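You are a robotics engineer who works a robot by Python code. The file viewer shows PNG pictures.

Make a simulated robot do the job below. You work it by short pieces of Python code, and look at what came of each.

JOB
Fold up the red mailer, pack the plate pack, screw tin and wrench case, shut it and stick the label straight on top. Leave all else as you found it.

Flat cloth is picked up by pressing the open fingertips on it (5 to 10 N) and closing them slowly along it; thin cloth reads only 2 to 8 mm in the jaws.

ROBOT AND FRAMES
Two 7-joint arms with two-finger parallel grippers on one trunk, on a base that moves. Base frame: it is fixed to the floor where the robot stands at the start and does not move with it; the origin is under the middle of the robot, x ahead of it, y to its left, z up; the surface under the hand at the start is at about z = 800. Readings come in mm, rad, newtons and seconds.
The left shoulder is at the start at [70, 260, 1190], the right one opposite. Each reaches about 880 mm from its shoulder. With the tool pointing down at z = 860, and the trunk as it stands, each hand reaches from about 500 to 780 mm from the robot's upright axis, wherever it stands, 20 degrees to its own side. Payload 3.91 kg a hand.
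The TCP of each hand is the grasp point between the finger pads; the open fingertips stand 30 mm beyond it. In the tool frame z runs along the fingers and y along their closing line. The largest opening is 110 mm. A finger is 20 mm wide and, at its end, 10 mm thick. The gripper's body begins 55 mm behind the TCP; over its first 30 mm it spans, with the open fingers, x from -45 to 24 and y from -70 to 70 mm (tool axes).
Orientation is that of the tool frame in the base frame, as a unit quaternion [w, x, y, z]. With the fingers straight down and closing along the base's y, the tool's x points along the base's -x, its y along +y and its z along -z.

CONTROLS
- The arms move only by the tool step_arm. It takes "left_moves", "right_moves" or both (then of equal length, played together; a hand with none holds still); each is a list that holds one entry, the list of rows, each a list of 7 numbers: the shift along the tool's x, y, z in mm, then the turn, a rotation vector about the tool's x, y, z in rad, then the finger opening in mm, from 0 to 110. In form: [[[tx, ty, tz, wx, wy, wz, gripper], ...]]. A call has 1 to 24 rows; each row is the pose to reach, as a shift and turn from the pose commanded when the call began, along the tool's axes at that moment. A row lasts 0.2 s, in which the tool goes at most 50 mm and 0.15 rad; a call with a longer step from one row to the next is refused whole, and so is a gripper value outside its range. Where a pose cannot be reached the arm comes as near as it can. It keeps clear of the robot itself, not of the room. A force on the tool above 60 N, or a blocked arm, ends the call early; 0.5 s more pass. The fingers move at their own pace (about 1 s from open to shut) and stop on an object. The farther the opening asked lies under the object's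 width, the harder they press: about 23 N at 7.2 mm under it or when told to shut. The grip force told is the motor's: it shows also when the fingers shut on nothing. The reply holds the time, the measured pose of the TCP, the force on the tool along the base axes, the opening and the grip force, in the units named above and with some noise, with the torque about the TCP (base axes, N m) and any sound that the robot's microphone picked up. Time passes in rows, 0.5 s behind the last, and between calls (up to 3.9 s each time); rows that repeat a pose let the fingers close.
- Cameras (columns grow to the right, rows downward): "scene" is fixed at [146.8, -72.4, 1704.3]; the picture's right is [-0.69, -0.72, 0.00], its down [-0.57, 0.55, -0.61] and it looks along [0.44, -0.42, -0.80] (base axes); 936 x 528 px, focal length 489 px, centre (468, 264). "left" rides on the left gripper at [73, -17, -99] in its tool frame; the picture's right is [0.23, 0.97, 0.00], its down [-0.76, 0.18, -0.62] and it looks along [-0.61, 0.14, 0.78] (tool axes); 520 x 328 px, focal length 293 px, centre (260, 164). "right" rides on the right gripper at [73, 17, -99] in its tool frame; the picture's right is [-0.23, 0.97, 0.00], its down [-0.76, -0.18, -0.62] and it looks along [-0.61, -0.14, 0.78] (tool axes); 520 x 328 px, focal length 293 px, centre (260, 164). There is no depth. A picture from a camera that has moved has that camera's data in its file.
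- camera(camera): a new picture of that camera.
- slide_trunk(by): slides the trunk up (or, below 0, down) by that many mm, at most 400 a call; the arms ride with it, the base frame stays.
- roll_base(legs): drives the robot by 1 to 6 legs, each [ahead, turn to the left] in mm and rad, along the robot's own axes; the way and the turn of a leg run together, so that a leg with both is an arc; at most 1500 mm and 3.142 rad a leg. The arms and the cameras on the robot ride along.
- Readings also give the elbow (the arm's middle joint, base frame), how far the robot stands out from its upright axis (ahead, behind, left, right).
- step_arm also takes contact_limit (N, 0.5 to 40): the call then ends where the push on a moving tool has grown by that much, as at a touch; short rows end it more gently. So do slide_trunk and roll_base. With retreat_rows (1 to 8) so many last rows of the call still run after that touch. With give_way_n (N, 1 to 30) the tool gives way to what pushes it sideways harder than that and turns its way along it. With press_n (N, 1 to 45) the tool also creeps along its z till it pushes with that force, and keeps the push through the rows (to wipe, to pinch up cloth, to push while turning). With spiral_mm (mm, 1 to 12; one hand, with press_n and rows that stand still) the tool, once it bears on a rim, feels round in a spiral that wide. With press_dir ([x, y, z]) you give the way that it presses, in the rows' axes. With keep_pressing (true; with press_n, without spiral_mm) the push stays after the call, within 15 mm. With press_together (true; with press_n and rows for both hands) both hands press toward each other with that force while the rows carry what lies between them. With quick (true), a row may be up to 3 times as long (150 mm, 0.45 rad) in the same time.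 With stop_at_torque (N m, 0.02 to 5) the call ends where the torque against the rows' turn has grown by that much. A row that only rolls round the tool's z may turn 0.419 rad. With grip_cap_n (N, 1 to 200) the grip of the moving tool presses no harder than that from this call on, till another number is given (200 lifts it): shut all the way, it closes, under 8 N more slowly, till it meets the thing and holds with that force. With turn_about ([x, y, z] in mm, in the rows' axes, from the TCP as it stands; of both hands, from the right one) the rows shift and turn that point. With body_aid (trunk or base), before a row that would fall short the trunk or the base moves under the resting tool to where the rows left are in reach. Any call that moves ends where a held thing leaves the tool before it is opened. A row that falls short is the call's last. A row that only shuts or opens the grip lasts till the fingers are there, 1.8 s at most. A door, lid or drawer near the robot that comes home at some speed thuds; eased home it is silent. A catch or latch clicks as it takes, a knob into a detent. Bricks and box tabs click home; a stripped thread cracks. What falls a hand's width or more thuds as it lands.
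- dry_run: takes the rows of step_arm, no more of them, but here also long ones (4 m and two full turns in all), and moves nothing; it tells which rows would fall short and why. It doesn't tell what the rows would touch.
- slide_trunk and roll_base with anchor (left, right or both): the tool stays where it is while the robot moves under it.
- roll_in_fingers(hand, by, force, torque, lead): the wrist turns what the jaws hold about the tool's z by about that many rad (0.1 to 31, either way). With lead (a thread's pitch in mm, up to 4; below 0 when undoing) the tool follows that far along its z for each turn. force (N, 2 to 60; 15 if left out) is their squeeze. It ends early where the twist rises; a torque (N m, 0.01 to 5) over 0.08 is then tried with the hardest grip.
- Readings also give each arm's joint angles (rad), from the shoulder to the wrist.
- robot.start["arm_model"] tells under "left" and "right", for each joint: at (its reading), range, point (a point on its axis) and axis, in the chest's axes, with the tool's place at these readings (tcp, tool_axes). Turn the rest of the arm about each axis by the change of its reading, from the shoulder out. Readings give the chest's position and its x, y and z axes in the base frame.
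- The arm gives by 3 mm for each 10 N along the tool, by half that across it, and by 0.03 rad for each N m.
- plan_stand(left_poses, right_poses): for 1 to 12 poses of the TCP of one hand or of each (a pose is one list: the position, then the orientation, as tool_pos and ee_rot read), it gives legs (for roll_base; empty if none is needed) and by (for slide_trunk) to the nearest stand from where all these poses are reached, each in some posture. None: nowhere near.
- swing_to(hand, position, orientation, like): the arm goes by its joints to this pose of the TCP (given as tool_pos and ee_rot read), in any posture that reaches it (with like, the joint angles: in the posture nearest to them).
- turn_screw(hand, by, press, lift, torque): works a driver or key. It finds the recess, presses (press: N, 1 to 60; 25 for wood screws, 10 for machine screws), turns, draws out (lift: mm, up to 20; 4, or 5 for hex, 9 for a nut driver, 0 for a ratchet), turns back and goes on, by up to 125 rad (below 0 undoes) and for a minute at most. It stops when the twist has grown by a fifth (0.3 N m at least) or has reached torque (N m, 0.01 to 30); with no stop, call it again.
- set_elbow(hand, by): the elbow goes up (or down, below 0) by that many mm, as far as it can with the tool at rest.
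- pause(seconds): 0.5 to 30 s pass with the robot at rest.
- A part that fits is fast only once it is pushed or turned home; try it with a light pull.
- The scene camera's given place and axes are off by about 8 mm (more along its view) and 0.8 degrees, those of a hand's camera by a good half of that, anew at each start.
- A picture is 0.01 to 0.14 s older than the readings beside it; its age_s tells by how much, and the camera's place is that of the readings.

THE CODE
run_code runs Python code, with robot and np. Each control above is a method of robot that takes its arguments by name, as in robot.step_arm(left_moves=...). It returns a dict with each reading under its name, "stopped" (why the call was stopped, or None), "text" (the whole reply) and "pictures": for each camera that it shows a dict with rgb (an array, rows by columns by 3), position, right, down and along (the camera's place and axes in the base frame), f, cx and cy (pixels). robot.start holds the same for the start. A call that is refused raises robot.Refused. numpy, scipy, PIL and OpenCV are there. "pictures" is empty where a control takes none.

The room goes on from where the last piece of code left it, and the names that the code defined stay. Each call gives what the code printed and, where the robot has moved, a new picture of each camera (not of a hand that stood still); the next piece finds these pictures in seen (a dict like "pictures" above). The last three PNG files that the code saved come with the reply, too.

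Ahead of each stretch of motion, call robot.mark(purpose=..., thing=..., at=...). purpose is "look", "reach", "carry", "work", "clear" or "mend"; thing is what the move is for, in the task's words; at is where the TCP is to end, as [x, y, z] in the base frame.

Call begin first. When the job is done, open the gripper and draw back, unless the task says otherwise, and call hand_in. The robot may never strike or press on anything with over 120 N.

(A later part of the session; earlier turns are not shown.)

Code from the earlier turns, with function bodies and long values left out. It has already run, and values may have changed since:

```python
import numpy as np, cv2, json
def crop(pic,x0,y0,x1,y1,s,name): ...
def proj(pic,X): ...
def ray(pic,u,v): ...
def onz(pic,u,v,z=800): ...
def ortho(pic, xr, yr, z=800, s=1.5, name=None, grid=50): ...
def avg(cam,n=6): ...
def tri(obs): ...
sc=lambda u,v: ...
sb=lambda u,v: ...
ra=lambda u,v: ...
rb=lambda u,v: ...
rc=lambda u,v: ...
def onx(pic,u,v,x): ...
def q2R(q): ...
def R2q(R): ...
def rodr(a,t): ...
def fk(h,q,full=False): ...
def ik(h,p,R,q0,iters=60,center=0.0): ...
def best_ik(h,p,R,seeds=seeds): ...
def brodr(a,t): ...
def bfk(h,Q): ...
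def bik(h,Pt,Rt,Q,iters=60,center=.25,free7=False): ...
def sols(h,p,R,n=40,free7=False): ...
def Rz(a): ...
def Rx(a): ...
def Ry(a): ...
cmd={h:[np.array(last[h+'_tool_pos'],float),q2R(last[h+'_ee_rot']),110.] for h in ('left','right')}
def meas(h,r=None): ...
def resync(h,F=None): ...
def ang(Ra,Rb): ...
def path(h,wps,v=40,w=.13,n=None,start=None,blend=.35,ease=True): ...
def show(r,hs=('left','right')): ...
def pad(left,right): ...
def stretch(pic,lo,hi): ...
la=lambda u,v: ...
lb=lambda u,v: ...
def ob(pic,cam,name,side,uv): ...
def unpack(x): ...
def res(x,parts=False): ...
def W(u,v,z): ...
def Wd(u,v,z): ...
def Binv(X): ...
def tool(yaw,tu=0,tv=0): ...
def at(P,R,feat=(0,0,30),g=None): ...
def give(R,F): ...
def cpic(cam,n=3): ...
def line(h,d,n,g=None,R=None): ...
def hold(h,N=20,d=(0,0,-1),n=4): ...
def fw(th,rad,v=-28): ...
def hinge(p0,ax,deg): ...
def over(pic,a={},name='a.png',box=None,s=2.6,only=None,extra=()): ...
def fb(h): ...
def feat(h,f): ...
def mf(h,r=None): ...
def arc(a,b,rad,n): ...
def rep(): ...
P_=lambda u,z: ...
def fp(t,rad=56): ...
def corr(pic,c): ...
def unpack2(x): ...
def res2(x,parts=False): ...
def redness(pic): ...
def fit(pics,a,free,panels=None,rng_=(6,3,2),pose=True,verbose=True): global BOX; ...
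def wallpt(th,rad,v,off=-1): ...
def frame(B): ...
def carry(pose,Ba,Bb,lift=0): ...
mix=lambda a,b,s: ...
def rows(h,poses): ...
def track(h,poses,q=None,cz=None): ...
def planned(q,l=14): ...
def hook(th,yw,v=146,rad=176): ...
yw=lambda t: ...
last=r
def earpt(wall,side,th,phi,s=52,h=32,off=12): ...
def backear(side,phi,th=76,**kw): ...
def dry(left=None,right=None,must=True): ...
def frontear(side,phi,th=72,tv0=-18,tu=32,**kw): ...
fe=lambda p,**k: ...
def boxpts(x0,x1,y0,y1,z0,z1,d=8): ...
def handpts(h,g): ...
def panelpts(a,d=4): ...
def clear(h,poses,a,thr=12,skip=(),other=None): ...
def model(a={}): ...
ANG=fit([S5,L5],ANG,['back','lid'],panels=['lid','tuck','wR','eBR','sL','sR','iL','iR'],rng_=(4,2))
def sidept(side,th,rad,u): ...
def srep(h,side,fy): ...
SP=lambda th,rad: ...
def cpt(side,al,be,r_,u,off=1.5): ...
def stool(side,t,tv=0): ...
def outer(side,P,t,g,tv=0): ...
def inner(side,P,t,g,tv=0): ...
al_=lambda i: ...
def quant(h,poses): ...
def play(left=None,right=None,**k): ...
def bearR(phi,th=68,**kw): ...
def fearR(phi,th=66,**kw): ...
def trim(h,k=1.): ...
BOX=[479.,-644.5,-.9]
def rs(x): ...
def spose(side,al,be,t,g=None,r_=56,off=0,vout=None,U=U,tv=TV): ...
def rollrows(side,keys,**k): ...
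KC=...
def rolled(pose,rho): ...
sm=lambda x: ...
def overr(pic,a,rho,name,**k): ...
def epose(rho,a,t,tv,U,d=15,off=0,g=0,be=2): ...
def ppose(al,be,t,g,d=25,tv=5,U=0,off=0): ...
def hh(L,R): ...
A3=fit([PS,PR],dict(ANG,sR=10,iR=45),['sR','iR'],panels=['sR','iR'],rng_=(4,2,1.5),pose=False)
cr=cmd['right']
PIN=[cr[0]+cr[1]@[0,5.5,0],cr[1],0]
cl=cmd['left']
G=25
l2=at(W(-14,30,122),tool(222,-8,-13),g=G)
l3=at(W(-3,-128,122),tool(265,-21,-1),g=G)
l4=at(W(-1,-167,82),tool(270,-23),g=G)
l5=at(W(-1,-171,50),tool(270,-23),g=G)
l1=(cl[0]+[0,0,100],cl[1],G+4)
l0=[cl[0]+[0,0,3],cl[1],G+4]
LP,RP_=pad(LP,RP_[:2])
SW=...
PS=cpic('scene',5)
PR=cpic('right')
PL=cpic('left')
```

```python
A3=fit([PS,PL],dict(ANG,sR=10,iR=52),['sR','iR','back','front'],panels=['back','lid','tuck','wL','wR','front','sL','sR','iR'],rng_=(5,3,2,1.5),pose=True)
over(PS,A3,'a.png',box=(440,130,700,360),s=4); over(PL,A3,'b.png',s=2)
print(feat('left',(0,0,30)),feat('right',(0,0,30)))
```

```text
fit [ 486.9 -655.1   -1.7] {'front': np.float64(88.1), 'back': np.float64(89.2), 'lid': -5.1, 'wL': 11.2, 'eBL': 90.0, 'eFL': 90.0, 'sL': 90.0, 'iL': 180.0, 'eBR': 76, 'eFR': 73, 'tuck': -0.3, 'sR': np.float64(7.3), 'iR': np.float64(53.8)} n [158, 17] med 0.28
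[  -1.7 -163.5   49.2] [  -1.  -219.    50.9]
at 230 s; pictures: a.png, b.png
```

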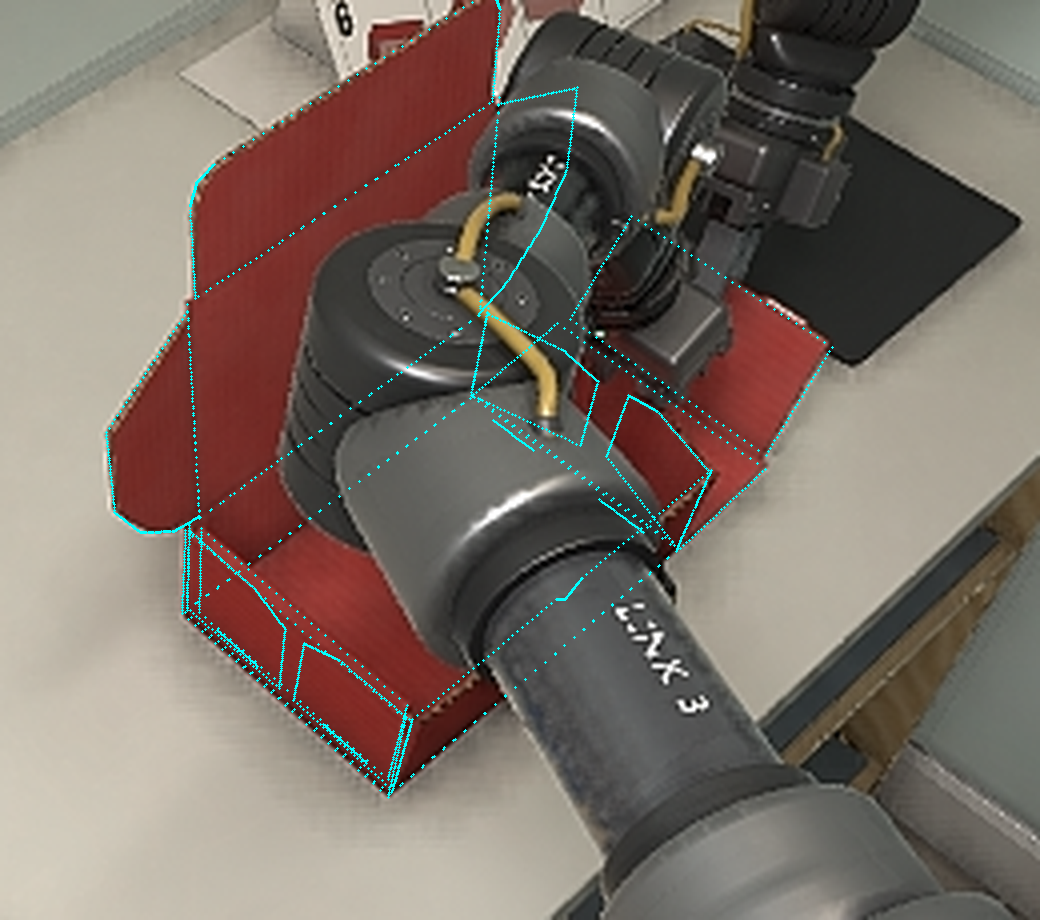

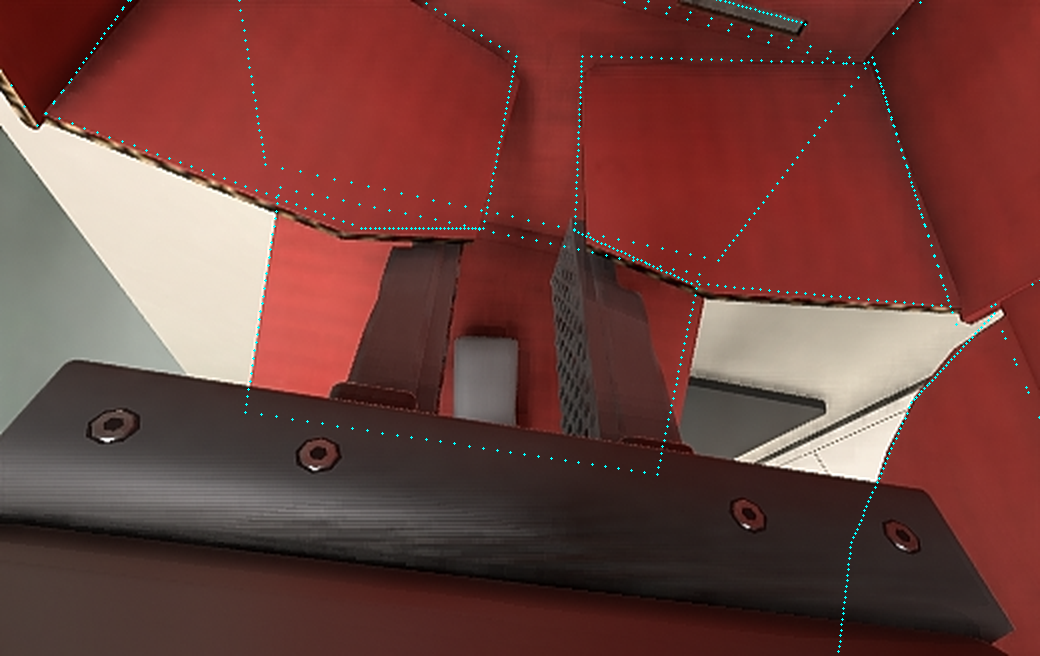

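```python
ANG.update({k:float(v) for k,v in A3.items()})
SW=[list(at(W(0.5,v,z),tool(270,tu),g=G)) for v,z,tu in ((-160,46,-22.5),(-152,38,-21),(-142,29,-19),(-131,20,-17),(-121,13,-15),(-114,9,-13.5),(-111,6,-13))]
dry(SW,None)
robot.mark(purpose='work',thing='right ears of the red mailer (draw in, hold the base down)',at=list(map(float,SW[-1][0])))
r=play(SW,None)
print(feat('left',(0,0,30)),mf('left'),feat('right',(0,0,30)),mf('right'))
PS=cpic('scene',5); PR=cpic('right'); PL=cpic('left')
A3=fit([PS,PL],dict(ANG,eFR=120,eBR=120),['sR','iR'],panels=['back','lid','tuck','wL','wR','front','sL','sR','iR'],rng_=(5,3,2,1.5),pose=True)
over(PS,A3,'a.png',box=(440,130,700,360),s=4); over(PL,A3,'b.png',s=2); over(PR,A3,'c.png',s=2)
print(feat('left',(0,0,30)),feat('right',(0,0,30)))
```

```text
DRY every row is in reach
t 232.2 stopped: None
  left [ 484.3 -760.4  834.3] err [ 0.  -1.1 -0.9] 0.01 F [0.9, -0.6, 0.1] T [0.04, -0.01, 0.0] gap 24.8 0.1 q [ 1.46 -0.37 -1.88  0.99 -1.06  0.12  1.36]
  right [ 483.3 -887.4  877.3] err [-1.3  0.6 -0.9] 0.008 F [-0.4, 1.7, 0.6] T [0.15, -0.02, -0.05] gap 2.4 22.9 q [ 1.65  0.9  -2.05  1.71 -0.9   0.41 -0.71]
   left joints allow a turn about the tool's z of : [4.538, -2.094]
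[   0.3 -112.3    5.1] [ 0.9 -0.6  0.1] [  -1.1 -218.9   50.8] [-0.4  1.7  0.6]
fit [ 486.9 -654.5   -1.8] {'front': 88.1, 'back': 89.2, 'lid': -5.1, 'wL': 11.2, 'eBL': 90.0, 'eFL': 90.0, 'sL': 90.0, 'iL': 180.0, 'eBR': 120, 'eFR': 120, 'tuck': -0.3, 'sR': np.float64(8.6), 'iR': np.float64(56.3)} n [157, 0] med 0.23
[   0.4 -112.8    5.1] [  -0.9 -219.5   50.8]
at 232 s; pictures: scene, left, a.png, b.png, c.png
```

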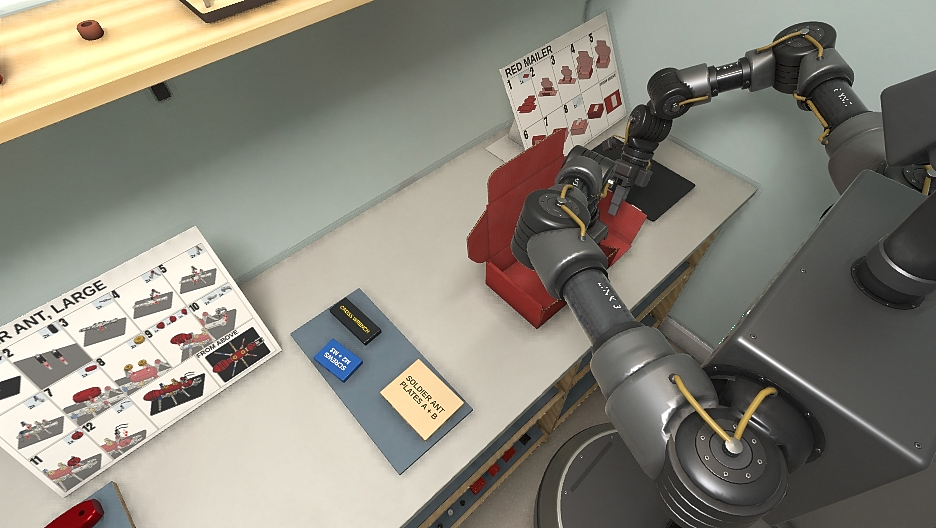

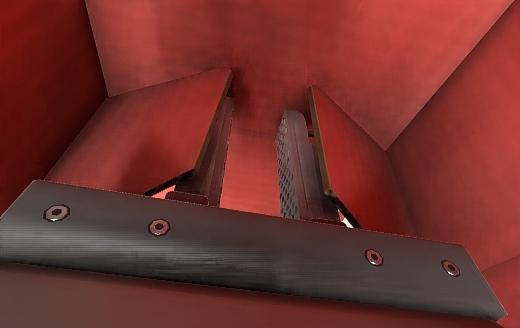

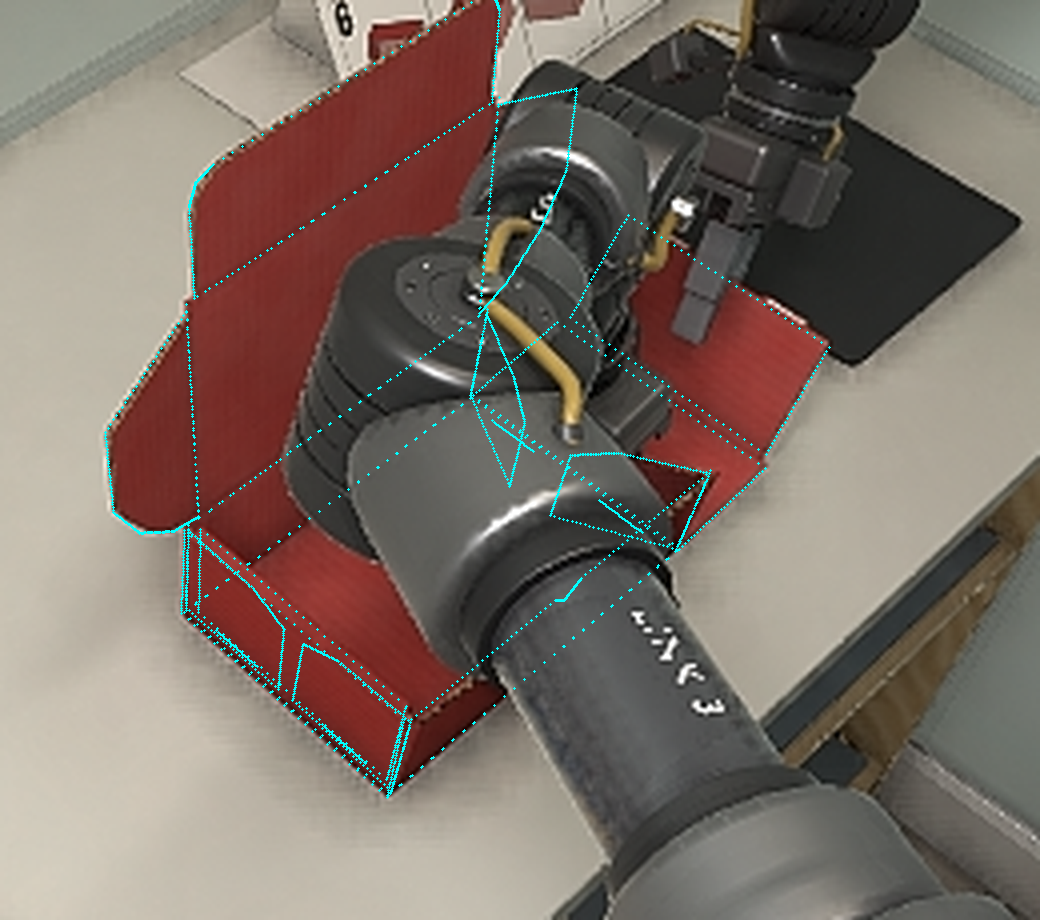

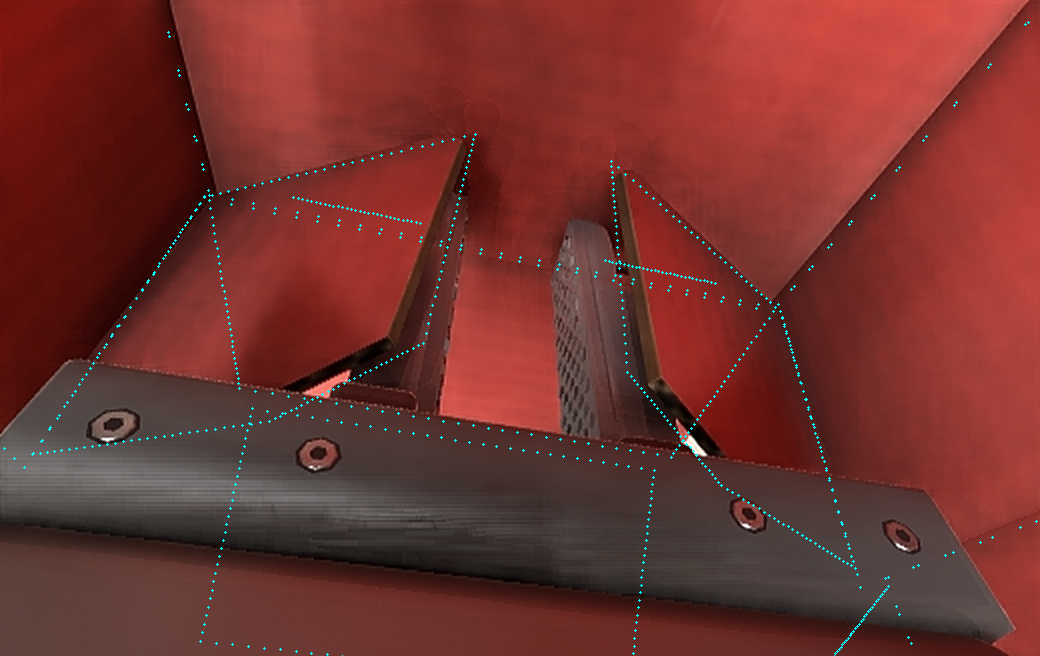

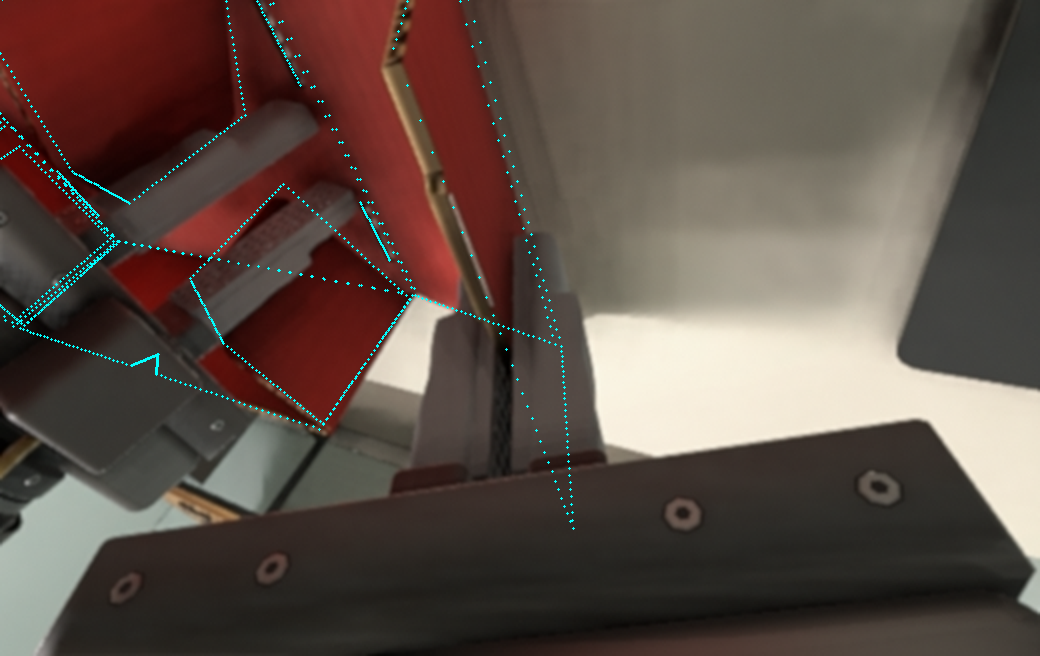

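```python
r=hold('left',20,n=3)
cr=[x for x in cmd['right']]; a0,g0=8.5,63.5; rg=42
F0=cpt(-1,a0,g0-a0,rg,0,0)
def pinchpose(al,ga):
    Q=Rz(BOX[2])@Rx(-(ga-g0))@Rz(-BOX[2]); return [cpt(-1,al,ga-al,rg,0,0)+Q@(cr[0]-F0),Q@cr[1],0]
PK=[(11,63.5),(17,64),(25,65),(33,66),(41,67.5),(48,69),(53,70),(55,70)]
PP=[pinchpose(*k) for k in PK]
print([Binv(p[0]+p[1]@[0,0,30]).round(0).tolist() for p in PP], Binv(PP[-1][0]+PP[-1][1]@[0,0,0]).round(0))
hh([[*meas('left'),25]]*len(PP),PP); clear('right',PP,ANG,thr=20,skip=[('f','iR')]); print([round(x[2][3][1]) for x in track('right',PP)])
dry(None,PP)
robot.mark(purpose='work',thing='right side wall of the red mailer (raise)',at=list(map(float,PP[-1][0])))
r=play(None,PP,contact_limit=16)
print(feat('left',(0,0,30)),mf('left'),feat('right',(0,0,30)),mf('right'))
PS=cpic('scene',5); PR=cpic('right'); PL=cpic('left')
A3=dict(ANG,eFR=125,eBR=125,sR=55,iR=15)
over(PS,A3,'a.png',box=(440,130,700,360),s=4); over(PR,A3,'c.png',s=2)
```

```text
t 233.0 stopped: None
  left [ 483.1 -760.7  834.2] err [-0.2  0.9  5.7] 0.0 F [-1.9, 1.5, 19.5] T [0.11, -0.03, 0.0] gap 24.9 0.2 q [ 1.45 -0.37 -1.88  0.98 -1.06  0.11  1.36]
  right [ 483.9 -888.3  878.2] err [-0.7 -0.3  0. ] 0.009 F [2.1, -0.1, 0.9] T [0.12, -0.13, -0.09] gap 2.4 23.2 q [ 1.65  0.89 -2.05  1.71 -0.9   0.42 -0.71]
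   left_mean force : [-0.53, 0.6, 13.43]
   left_still pressing with : 20
   right_mean force : [2.24, -0.19, 0.53]
   left joints allow a turn about the tool's z of : [4.538, -2.094]
[[1.0, -219.0, 55.0], [1.0, -217.0, 63.0], [1.0, -212.0, 74.0], [1.0, -206.0, 84.0], [1.0, -198.0, 93.0], [1.0, -190.0, 101.0], [1.0, -184.0, 105.0], [1.0, -181.0, 107.0]] [   5. -192.  135.]
hand to hand [73, 72, 68, 60, 51, 38, 29, 27]
clear: {}
[-1122, -1121, -1119, -1115, -1109, -1102, -1096, -1095]
DRY every row is in reach
t 236.4 stopped: None
  left [ 483.1 -761.   834.2] err [-0.2  0.6  5.7] 0.004 F [-2.7, 0.7, 17.9] T [0.14, -0.05, -0.06] gap 24.9 0.1 q [ 1.45 -0.37 -1.88  0.98 -1.06  0.11  1.35]
  right [ 484.6 -844.1  932.9] err [-1.3  2.3 -2. ] 0.013 F [1.1, 2.3, -7.1] T [-0.05, -0.29, -0.09] gap 2.4 23.1 q [ 1.77  0.79 -1.98  1.82 -1.03  0.36 -0.49]
   left_still pressing with : 20
   right joints allow a turn about the tool's z of : [3.491, -2.618]
[  -0.7 -113.6    5. ] [-2.7  0.6 17.9] [  -0.9 -179.4  105. ] [ 1.   2.3 -7.1]
at 236 s; pictures: scene, right, a.png, c.png
```

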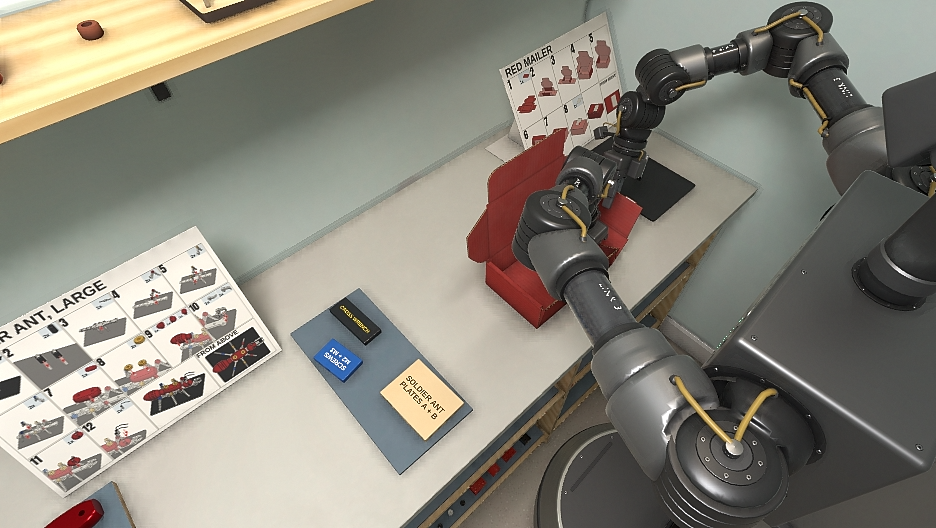

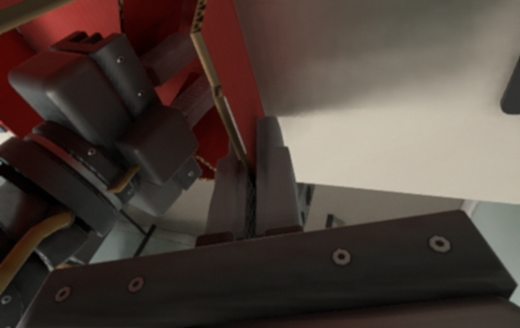

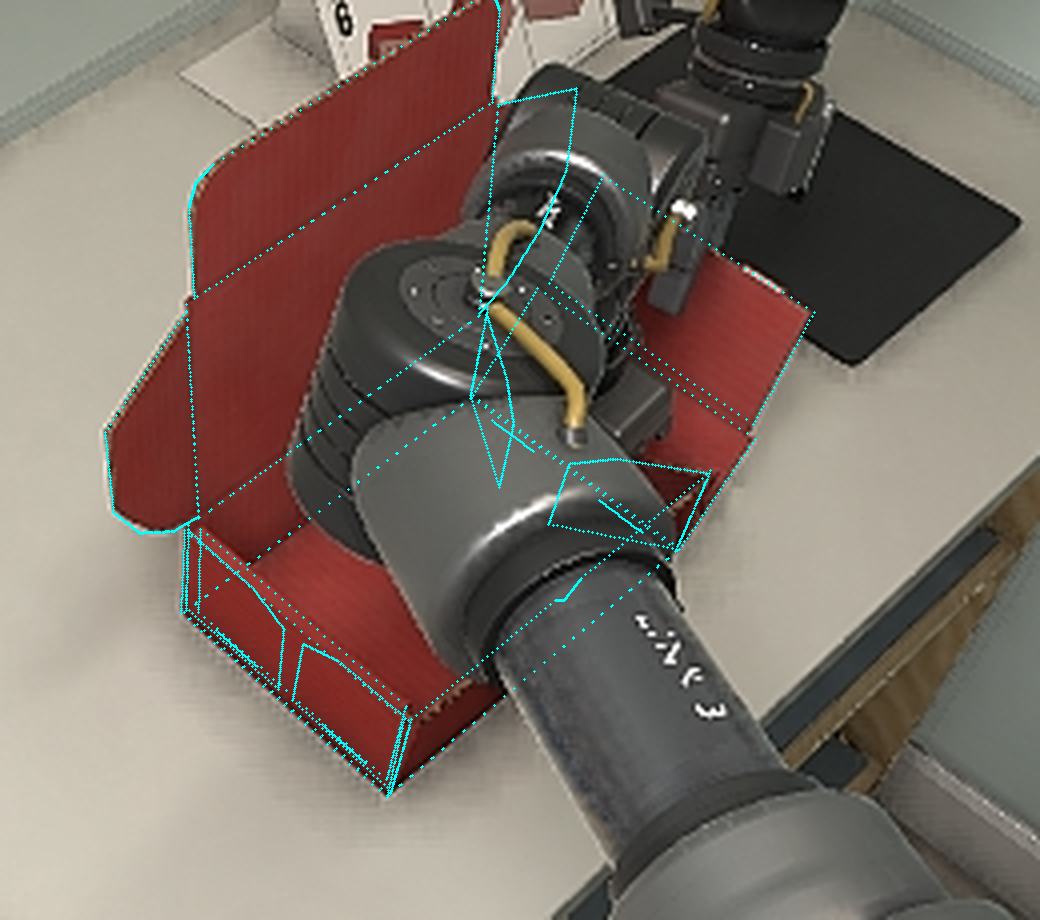

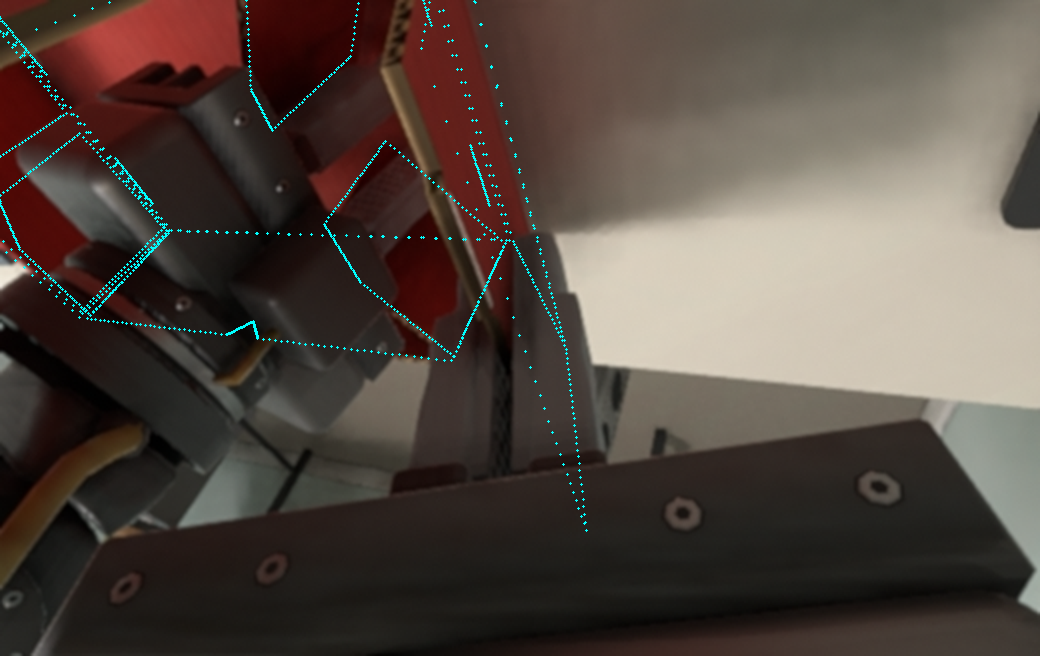

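```python
pl,Rl=meas('left'); cmd['left'][0]=pl-[0,0,8.5]
LP=[list(at(W(0,v,z),tool(270,tu),g=g)) for v,z,tu,g in ((-113,4,-13,16),(-111,12,-13,0),(-100,16,-13,0),(-78,18,-12,0),(-48,19,-11,0),(-15,18,-10,0),(14,16,-9,0),(34,12,-8,0),(43,8,-8,0),(45,5,-8,0))]
cr=cmd['right']; RP_=[[cr[0]+Wd(0,0.5,-3),cr[1],0]]*len(LP)
clear('left',LP,ANG,thr=14,skip=[('f','eFR'),('f','eBR'),('f','base'),('f','table')]); dry(LP,RP_)
robot.mark(purpose='work',thing='base of the red mailer (hold it down)',at=list(map(float,LP[-1][0])))
r=play(LP,RP_)
r=hold('left',20,n=3)
print(feat('left',(0,0,30)),mf('left'),feat('right',(0,0,30)),mf('right'))
PS=cpic('scene',5); PR=cpic('right'); PL=cpic('left')
A3=fit([PS,PL],dict(ANG,eFR=88,eBR=88,sR=55,iR=15),['sR','iR'],panels=['back','lid','tuck','wL','wR','front','sL','sR','iR'],rng_=(4,2,1.5),pose=True)
over(PS,A3,'a.png',box=(440,130,700,360),s=4); over(PL,A3,'b.png',s=2); over(PR,A3,'c.png',s=2)
print(feat('left',(0,0,30)),feat('right',(0,0,30)))
```

```text
clear: {('f+', 'sR'): (4.3, 0), ('f-', 'sR'): (4.3, 0)}
DRY every row is in reach
t 238.7 stopped: None
  left [ 488.8 -605.1  839.5] err [0.4 0.2 4.8] 0.007 F [1.0, -3.5, 7.8] T [-0.1, 0.01, 0.0] gap 0.1 17.8 q [ 1.5   0.01 -1.86  1.48 -1.14 -0.02  1.42]
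  right [ 486.1 -845.8  929.5] err [ 0.2  0.1 -2.4] 0.014 F [0.7, 1.9, -3.0] T [0.14, -0.08, -0.06] gap 2.4 22.7 q [ 1.76  0.8  -1.98  1.82 -1.03  0.37 -0.49]
   left joints allow a turn about the tool's z of : [4.712, -1.745]
   right joints allow a turn about the tool's z of : [3.491, -2.618]
t 239.5 stopped: None
  left [ 489.2 -605.7  837.2] err [-0.1 -0.3  5.2] 0.0 F [-0.4, -4.5, 17.8] T [-0.03, 0.04, 0.02] gap 0.1 17.5 q [ 1.5   0.01 -1.86  1.47 -1.13 -0.02  1.42]
  right [ 486.2 -844.5  928.7] err [ 0.3  1.4 -3.2] 0.014 F [1.2, 6.1, -7.1] T [0.22, -0.1, -0.11] gap 2.4 22.8 q [ 1.76  0.8  -1.98  1.82 -1.02  0.37 -0.49]
   left_mean force : [0.96, -4.19, 14.13]
   left_still pressing with : 20
   right_mean force : [0.38, 4.61, -5.56]
   left joints allow a turn about the tool's z of : [4.712, -1.745]
[ 1.  44.5  7.5] [ 1.1 -4.2 14.1] [   0.7 -179.3  101. ] [ 0.2  4.6 -5.6]
fit [ 491.7 -655.9   -2.5] {'front': 88.1, 'back': 89.2, 'lid': -5.1, 'wL': 11.2, 'eBL': 90.0, 'eFL': 90.0, 'sL': 90.0, 'iL': 180.0, 'eBR': 88, 'eFR': 88, 'tuck': -0.3, 'sR': np.float64(56.5), 'iR': np.float64(12.1)} n [100, 0] med 0.53
[-4.4 45.7  7.5] [  -1.9 -178.2  101. ]
at 240 s; pictures: scene, right, left, a.png, b.png, c.png
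```

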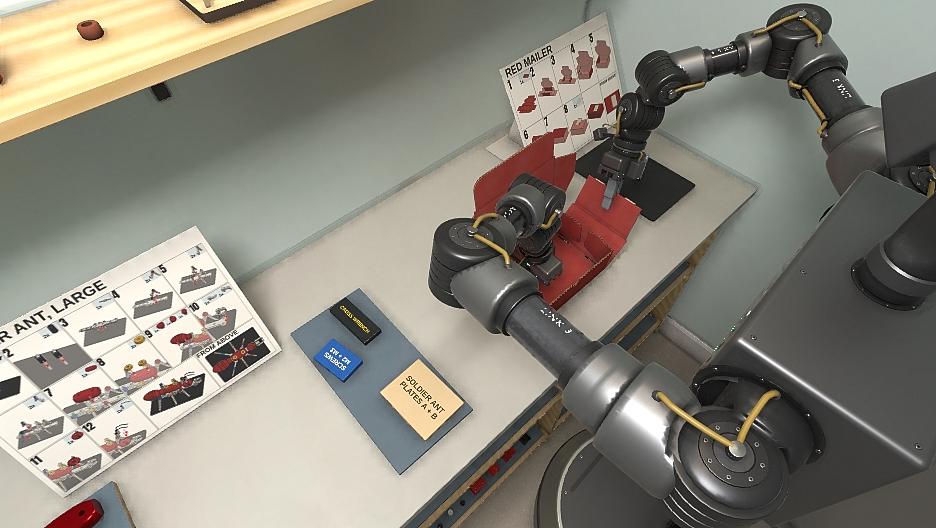

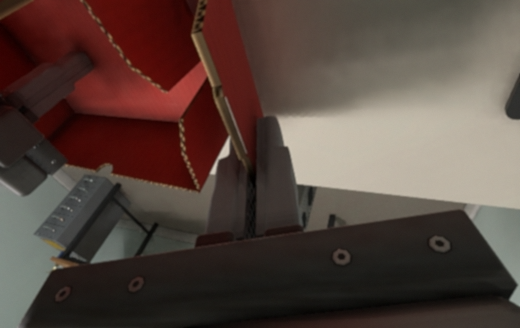

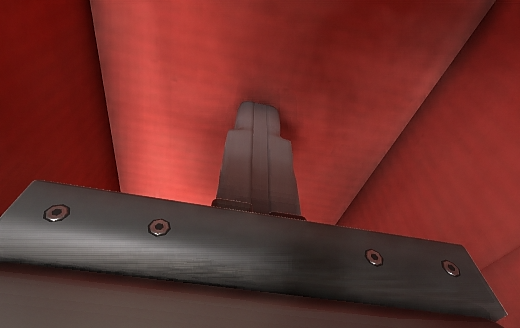

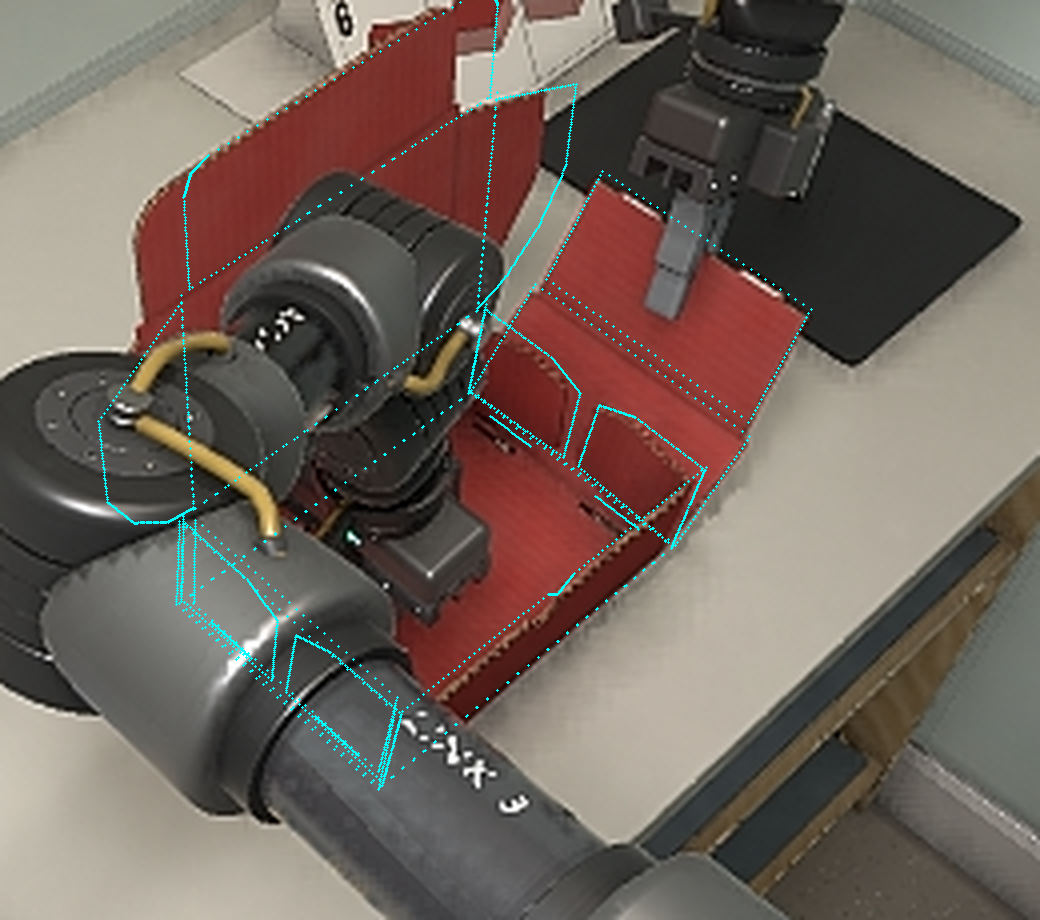

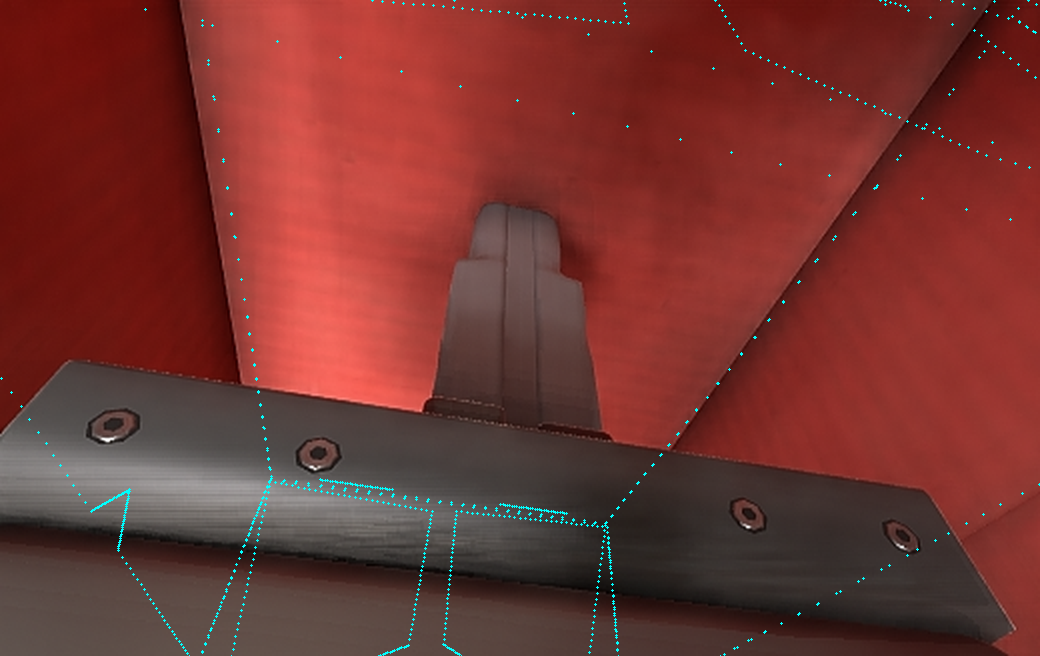

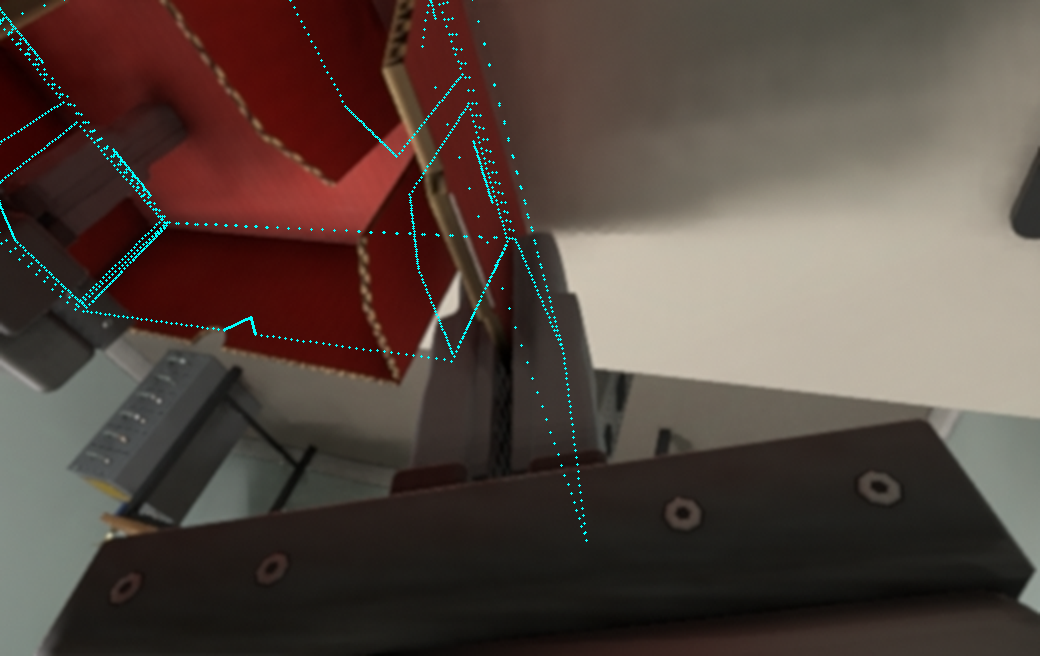

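```python
def rpic(pic,rho):
    o=W(0,122,0); Q=Rz(BOX[2])@Rx(rho)@Rz(-BOX[2]); p=dict(pic); p['position']=o+Q@(pic['position']-o)
    for kk in ('right','down','along'): p[kk]=Q@pic[kk]
    return p
res={}
for rho in (1,2,3):
    BOX=[487,-638,-1.8]; ps,pr_=rpic(PS,rho),rpic(PR,rho)
    res[rho]=(fit([ps,pr_],dict(ANG,eFR=83,eBR=83,sR=38,iR=30),['sR','iR','back','front'],panels=['back','lid','tuck','wR','front','sR','iR'],rng_=(5,3,2,1.5),pose=True),list(BOX))
A3,BOX=res[2]
overr(PS,A3,2,'a.png',box=(440,130,700,360),s=4); overr(PL,A3,2,'b.png',s=2); overr(PR,A3,2,'c.png',s=2)
print(feat('left',(0,0,30)),feat('right',(0,0,30)))
```

```text
fit [ 489.1 -635.6   -1.2] {'front': np.float64(76.7), 'back': np.float64(88.4), 'lid': -5.1, 'wL': 11.2, 'eBL': 90.0, 'eFL': 90.0, 'sL': 90.0, 'iL': 180.0, 'eBR': 83, 'eFR': 83, 'tuck': -0.3, 'sR': np.float64(37.7), 'iR': np.float64(29.4)} n [138, 0] med 0.33
fit [ 489.1 -633.7   -1.8] {'front': np.float64(76.9), 'back': np.float64(88.8), 'lid': -5.1, 'wL': 11.2, 'eBL': 90.0, 'eFL': 90.0, 'sL': 90.0, 'iL': 180.0, 'eBR': 83, 'eFR': 83, 'tuck': -0.3, 'sR': np.float64(38.8), 'iR': np.float64(28.3)} n [138, 1] med 0.31
fit [ 488.2 -636.1   -2. ] {'front': np.float64(77.3), 'back': np.float64(89.0), 'lid': -5.1, 'wL': 11.2, 'eBL': 90.0, 'eFL': 90.0, 'sL': 90.0, 'iL': 180.0, 'eBR': 83, 'eFR': 83, 'tuck': -0.3, 'sR': np.float64(39.7), 'iR': np.float64(27.4)} n [137, 0] med 0.23
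[-0.6 23.7  7.5] [  -0.7 -200.2  101. ]
at 240 s; pictures: a.png, b.png, c.png
```

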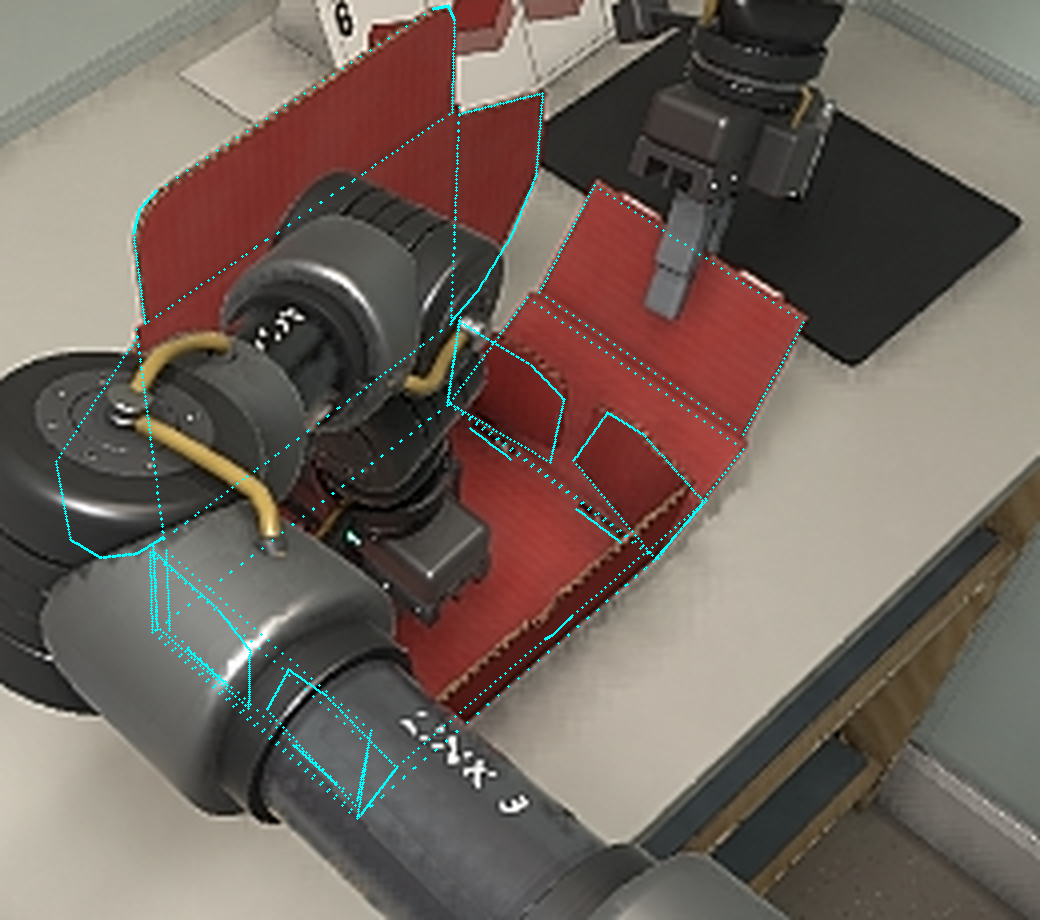

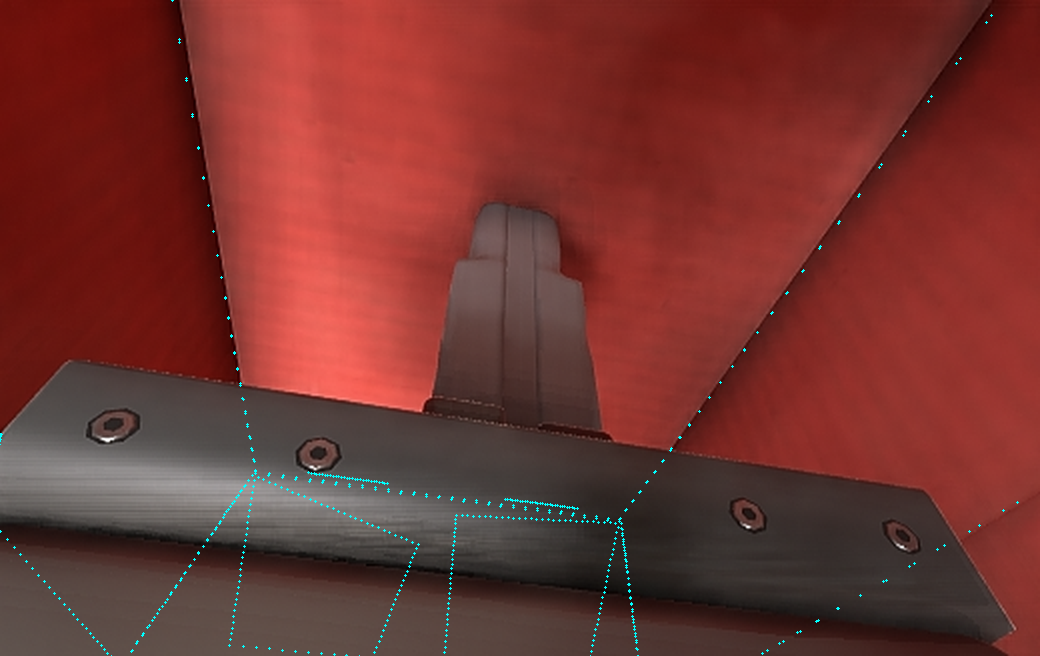

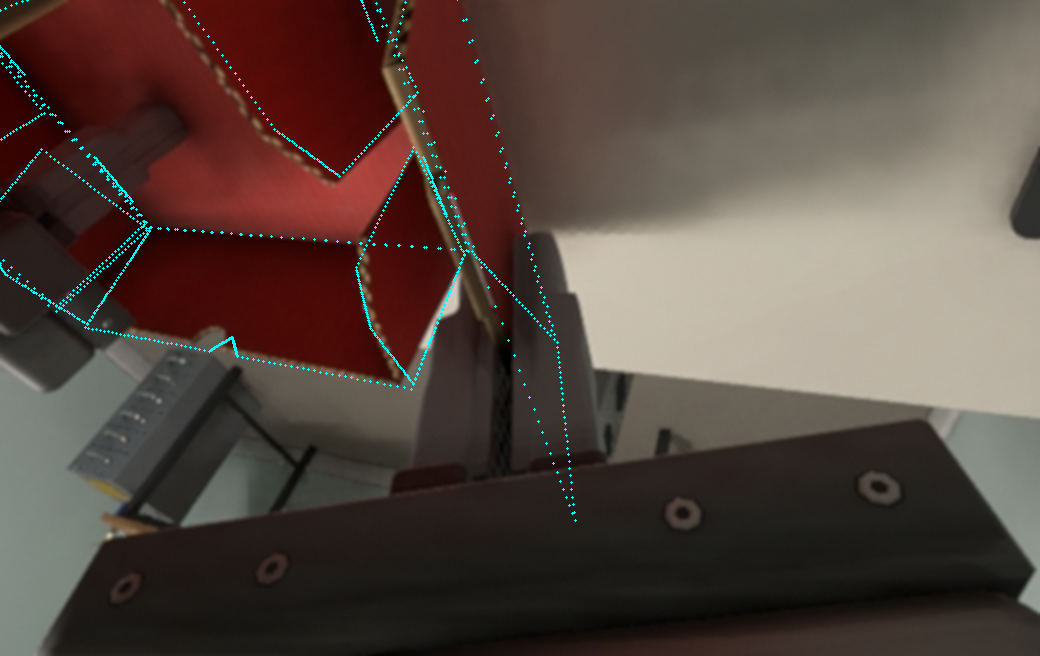

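```python
BOX=[488.6,-635,-1.9]; ANG.update(front=86,back=88.5,sR=39,iR=28,eFR=84,eBR=84)
resync('right',last['right_force'])
def opose(al,be,t,g,r_,tv,U=0): return outer(-1,cpt(-1,al,be,r_,U,1.5),t,g,tv)
cr=list(cmd['right'])
KQ=[(43,26,21,0,35,8),(50,22,18,0,35,8),(54,22,18,14,36,7),(60,25,19,28,38,2),(67,29,21,40,40,-4),(75,33,24,48,42,-10),(83,38,27,52,43,-15),(89,45,31,52,44,-17),(90,54,36,52,44,-17),(90,62,40,52,44,-17),(90,66,42,50,44,-17)]
Q1=[opose(*k) for k in KQ]
for i in (0,1): Q1[i]=list(at(cpt(-1,KQ[i][0],KQ[i][1],35,0,-1.5),stool(-1,KQ[i][2],8),g=0))
KQ2=[(90,66,41,34,44,-17),(90,66,38,18,44,-17),(90,66,32,10,44,-17),(90,66,25,10,44,-17)]
Q2=[opose(*k) for k in KQ2]
KQ3=[(90,66,18,10,None),(90,66,15,26,None),(90,67,15,46,None),(90,68,16,66,None),(90,71,20,None,138),(90,78,24,None,134),(90,88,24,None,130),(90,98,21,None,127)]
Q3=[spose(-1,a,b,t,g=g,vout=vo,U=0,tv=-17,r_=55) for a,b,t,g,vo in KQ3+KC]
allq=Q1+Q2+Q3; AS=[k[:2] for k in KQ+KQ2+KQ3+KC]
print(Binv(cr[0]+cr[1]@[0,0,30]).round(0))
for k,p in zip(AS,allq): print(k,'in',Binv(p[0]+p[1]@[0,-p[2]/2,30]).round(0),'out',Binv(p[0]+p[1]@[0,p[2]/2,30]).round(0),round(p[2],1))
clear('right',allq,lambda i:dict(ANG,sR=AS[i][0],iR=AS[i][1],eFR=90,eBR=90),thr=20,skip=[('f','iR'),('f','sR')])
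hh([[*meas('left'),0]]*len(allq),allq)
print([round(x[2][3][1]) for x in track('right',allq)])
print([round(ang(a[1],b[1]),2) for a,b in zip([cr]+allq,allq)])
dry(None,allq)
```

```text
[   0. -200.  103.]
(43, 26) in [   0. -195.   93.] out [   0. -195.   93.] 0
(50, 22) in [  -0. -186.  101.] out [  -0. -186.  101.] 0
(54, 22) in [  -0. -169.  109.] out [  -0. -182.  105.] 14
(60, 25) in [  -0. -142.  122.] out [  -0. -169.  113.] 28
(67, 29) in [   0. -115.  134.] out [   0. -152.  120.] 40
(75, 33) in [  0. -88. 143.] out [   0. -132.  124.] 48
(83, 38) in [ -0. -64. 146.] out [  -0. -110.  123.] 52
(89, 45) in [  0. -48. 145.] out [  0. -93. 118.] 52
(90, 54) in [ -0. -43. 143.] out [ -0. -85. 112.] 52
(90, 62) in [ -0. -42. 140.] out [ -0. -82. 107.] 52
(90, 66) in [  0. -43. 137.] out [  0. -80. 104.] 50
(90, 66) in [ -0. -54. 126.] out [  0. -80. 104.] 34
(90, 66) in [  0. -66. 115.] out [  0. -80. 104.] 18
(90, 66) in [  0. -71. 109.] out [  0. -80. 104.] 10
(90, 66) in [  0. -71. 108.] out [  0. -80. 104.] 10
(90, 66) in [ -0. -70. 109.] out [  0. -80. 106.] 10
(90, 66) in [  0. -70. 110.] out [  0. -96. 103.] 26
(90, 67) in [ -0. -70. 109.] out [  -0. -114.   97.] 46
(90, 68) in [  0. -69. 107.] out [   0. -133.   89.] 66
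(90, 71) in [ -0. -68. 104.] out [   0. -138.   78.] 74.8
(90, 78) in [  0. -65.  97.] out [   0. -134.   67.] 75.1
(90, 88) in [ -0. -64.  87.] out [   0. -130.   58.] 72.8
(90, 98) in [ -0. -63.  77.] out [  -0. -127.   53.] 68.2
(90, 108) in [ -0. -65.  67.] out [  -0. -126.   47.] 64.3
(90, 118) in [ -0. -68.  58.] out [  -0. -126.   43.] 59.5
(90, 128) in [  0. -73.  49.] out [  -0. -126.   38.] 53.9
(90, 138) in [  0. -79.  41.] out [  -0. -125.   34.] 47.2
(90, 148) in [  0. -86.  35.] out [   0. -126.   31.] 39.6
(90, 158) in [  0. -94.  30.] out [   0. -125.   28.] 31.1
(90, 166) in [   0. -102.   27.] out [  -0. -126.   26.] 23.9
(90, 173) in [   0. -108.   25.] out [  -0. -126.   25.] 17.4
clear: {('f+', 'eFR'): (5.1, 24), ('f+', 'eBR'): (5.5, 29), ('body', 'sR'): (13.7, 30), ('body', 'iR'): (13.7, 30), ('body', 'eFR'): (15.6, 30), ('f-', 'eFR'): (11.9, 30), ('f-', 'eBR'): (11.9, 30)}
hand to hand [161, 146, 135, 116, 97, 77, 54, 38, 33, 32, 32, 42, 52, 56, 48, 36, 39, 49, 53, 51, 48, 47, 47, 49, 53, 49, 46, 44, 43, 43, 44]
[-1094, -1080, -1076, -1078, -1079, -1079, -1074, -1075, -1090, -1101, -1107, -1108, -1104, -1085, -1055, -1019, -1010, -1019, -1033, -1055, -1071, -1069, -1053, -1038, -1023, -1009, -994, -980, -965, -955, -951]
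[np.float64(0.01), np.float64(0.05), np.float64(0.02), np.float64(0.09), np.float64(0.11), np.float64(0.12), np.float64(0.1), np.float64(0.08), np.float64(0.09), np.float64(0.07), np.float64(0.03), np.float64(0.02), np.float64(0.05), np.float64(0.1), np.float64(0.12), np.float64(0.12), np.float64(0.05), np.float64(0.0), np.float64(0.02), np.float64(0.07), np.float64(0.07), np.float64(0.0), np.float64(0.05), np.float64(0.05), np.float64(0.05), np.float64(0.05), np.float64(0.05), np.float64(0.05), np.float64(0.05), np.float64(0.03), np.float64(0.02)]
DRY every row is in reach
at 240 s; pictures: scene
```

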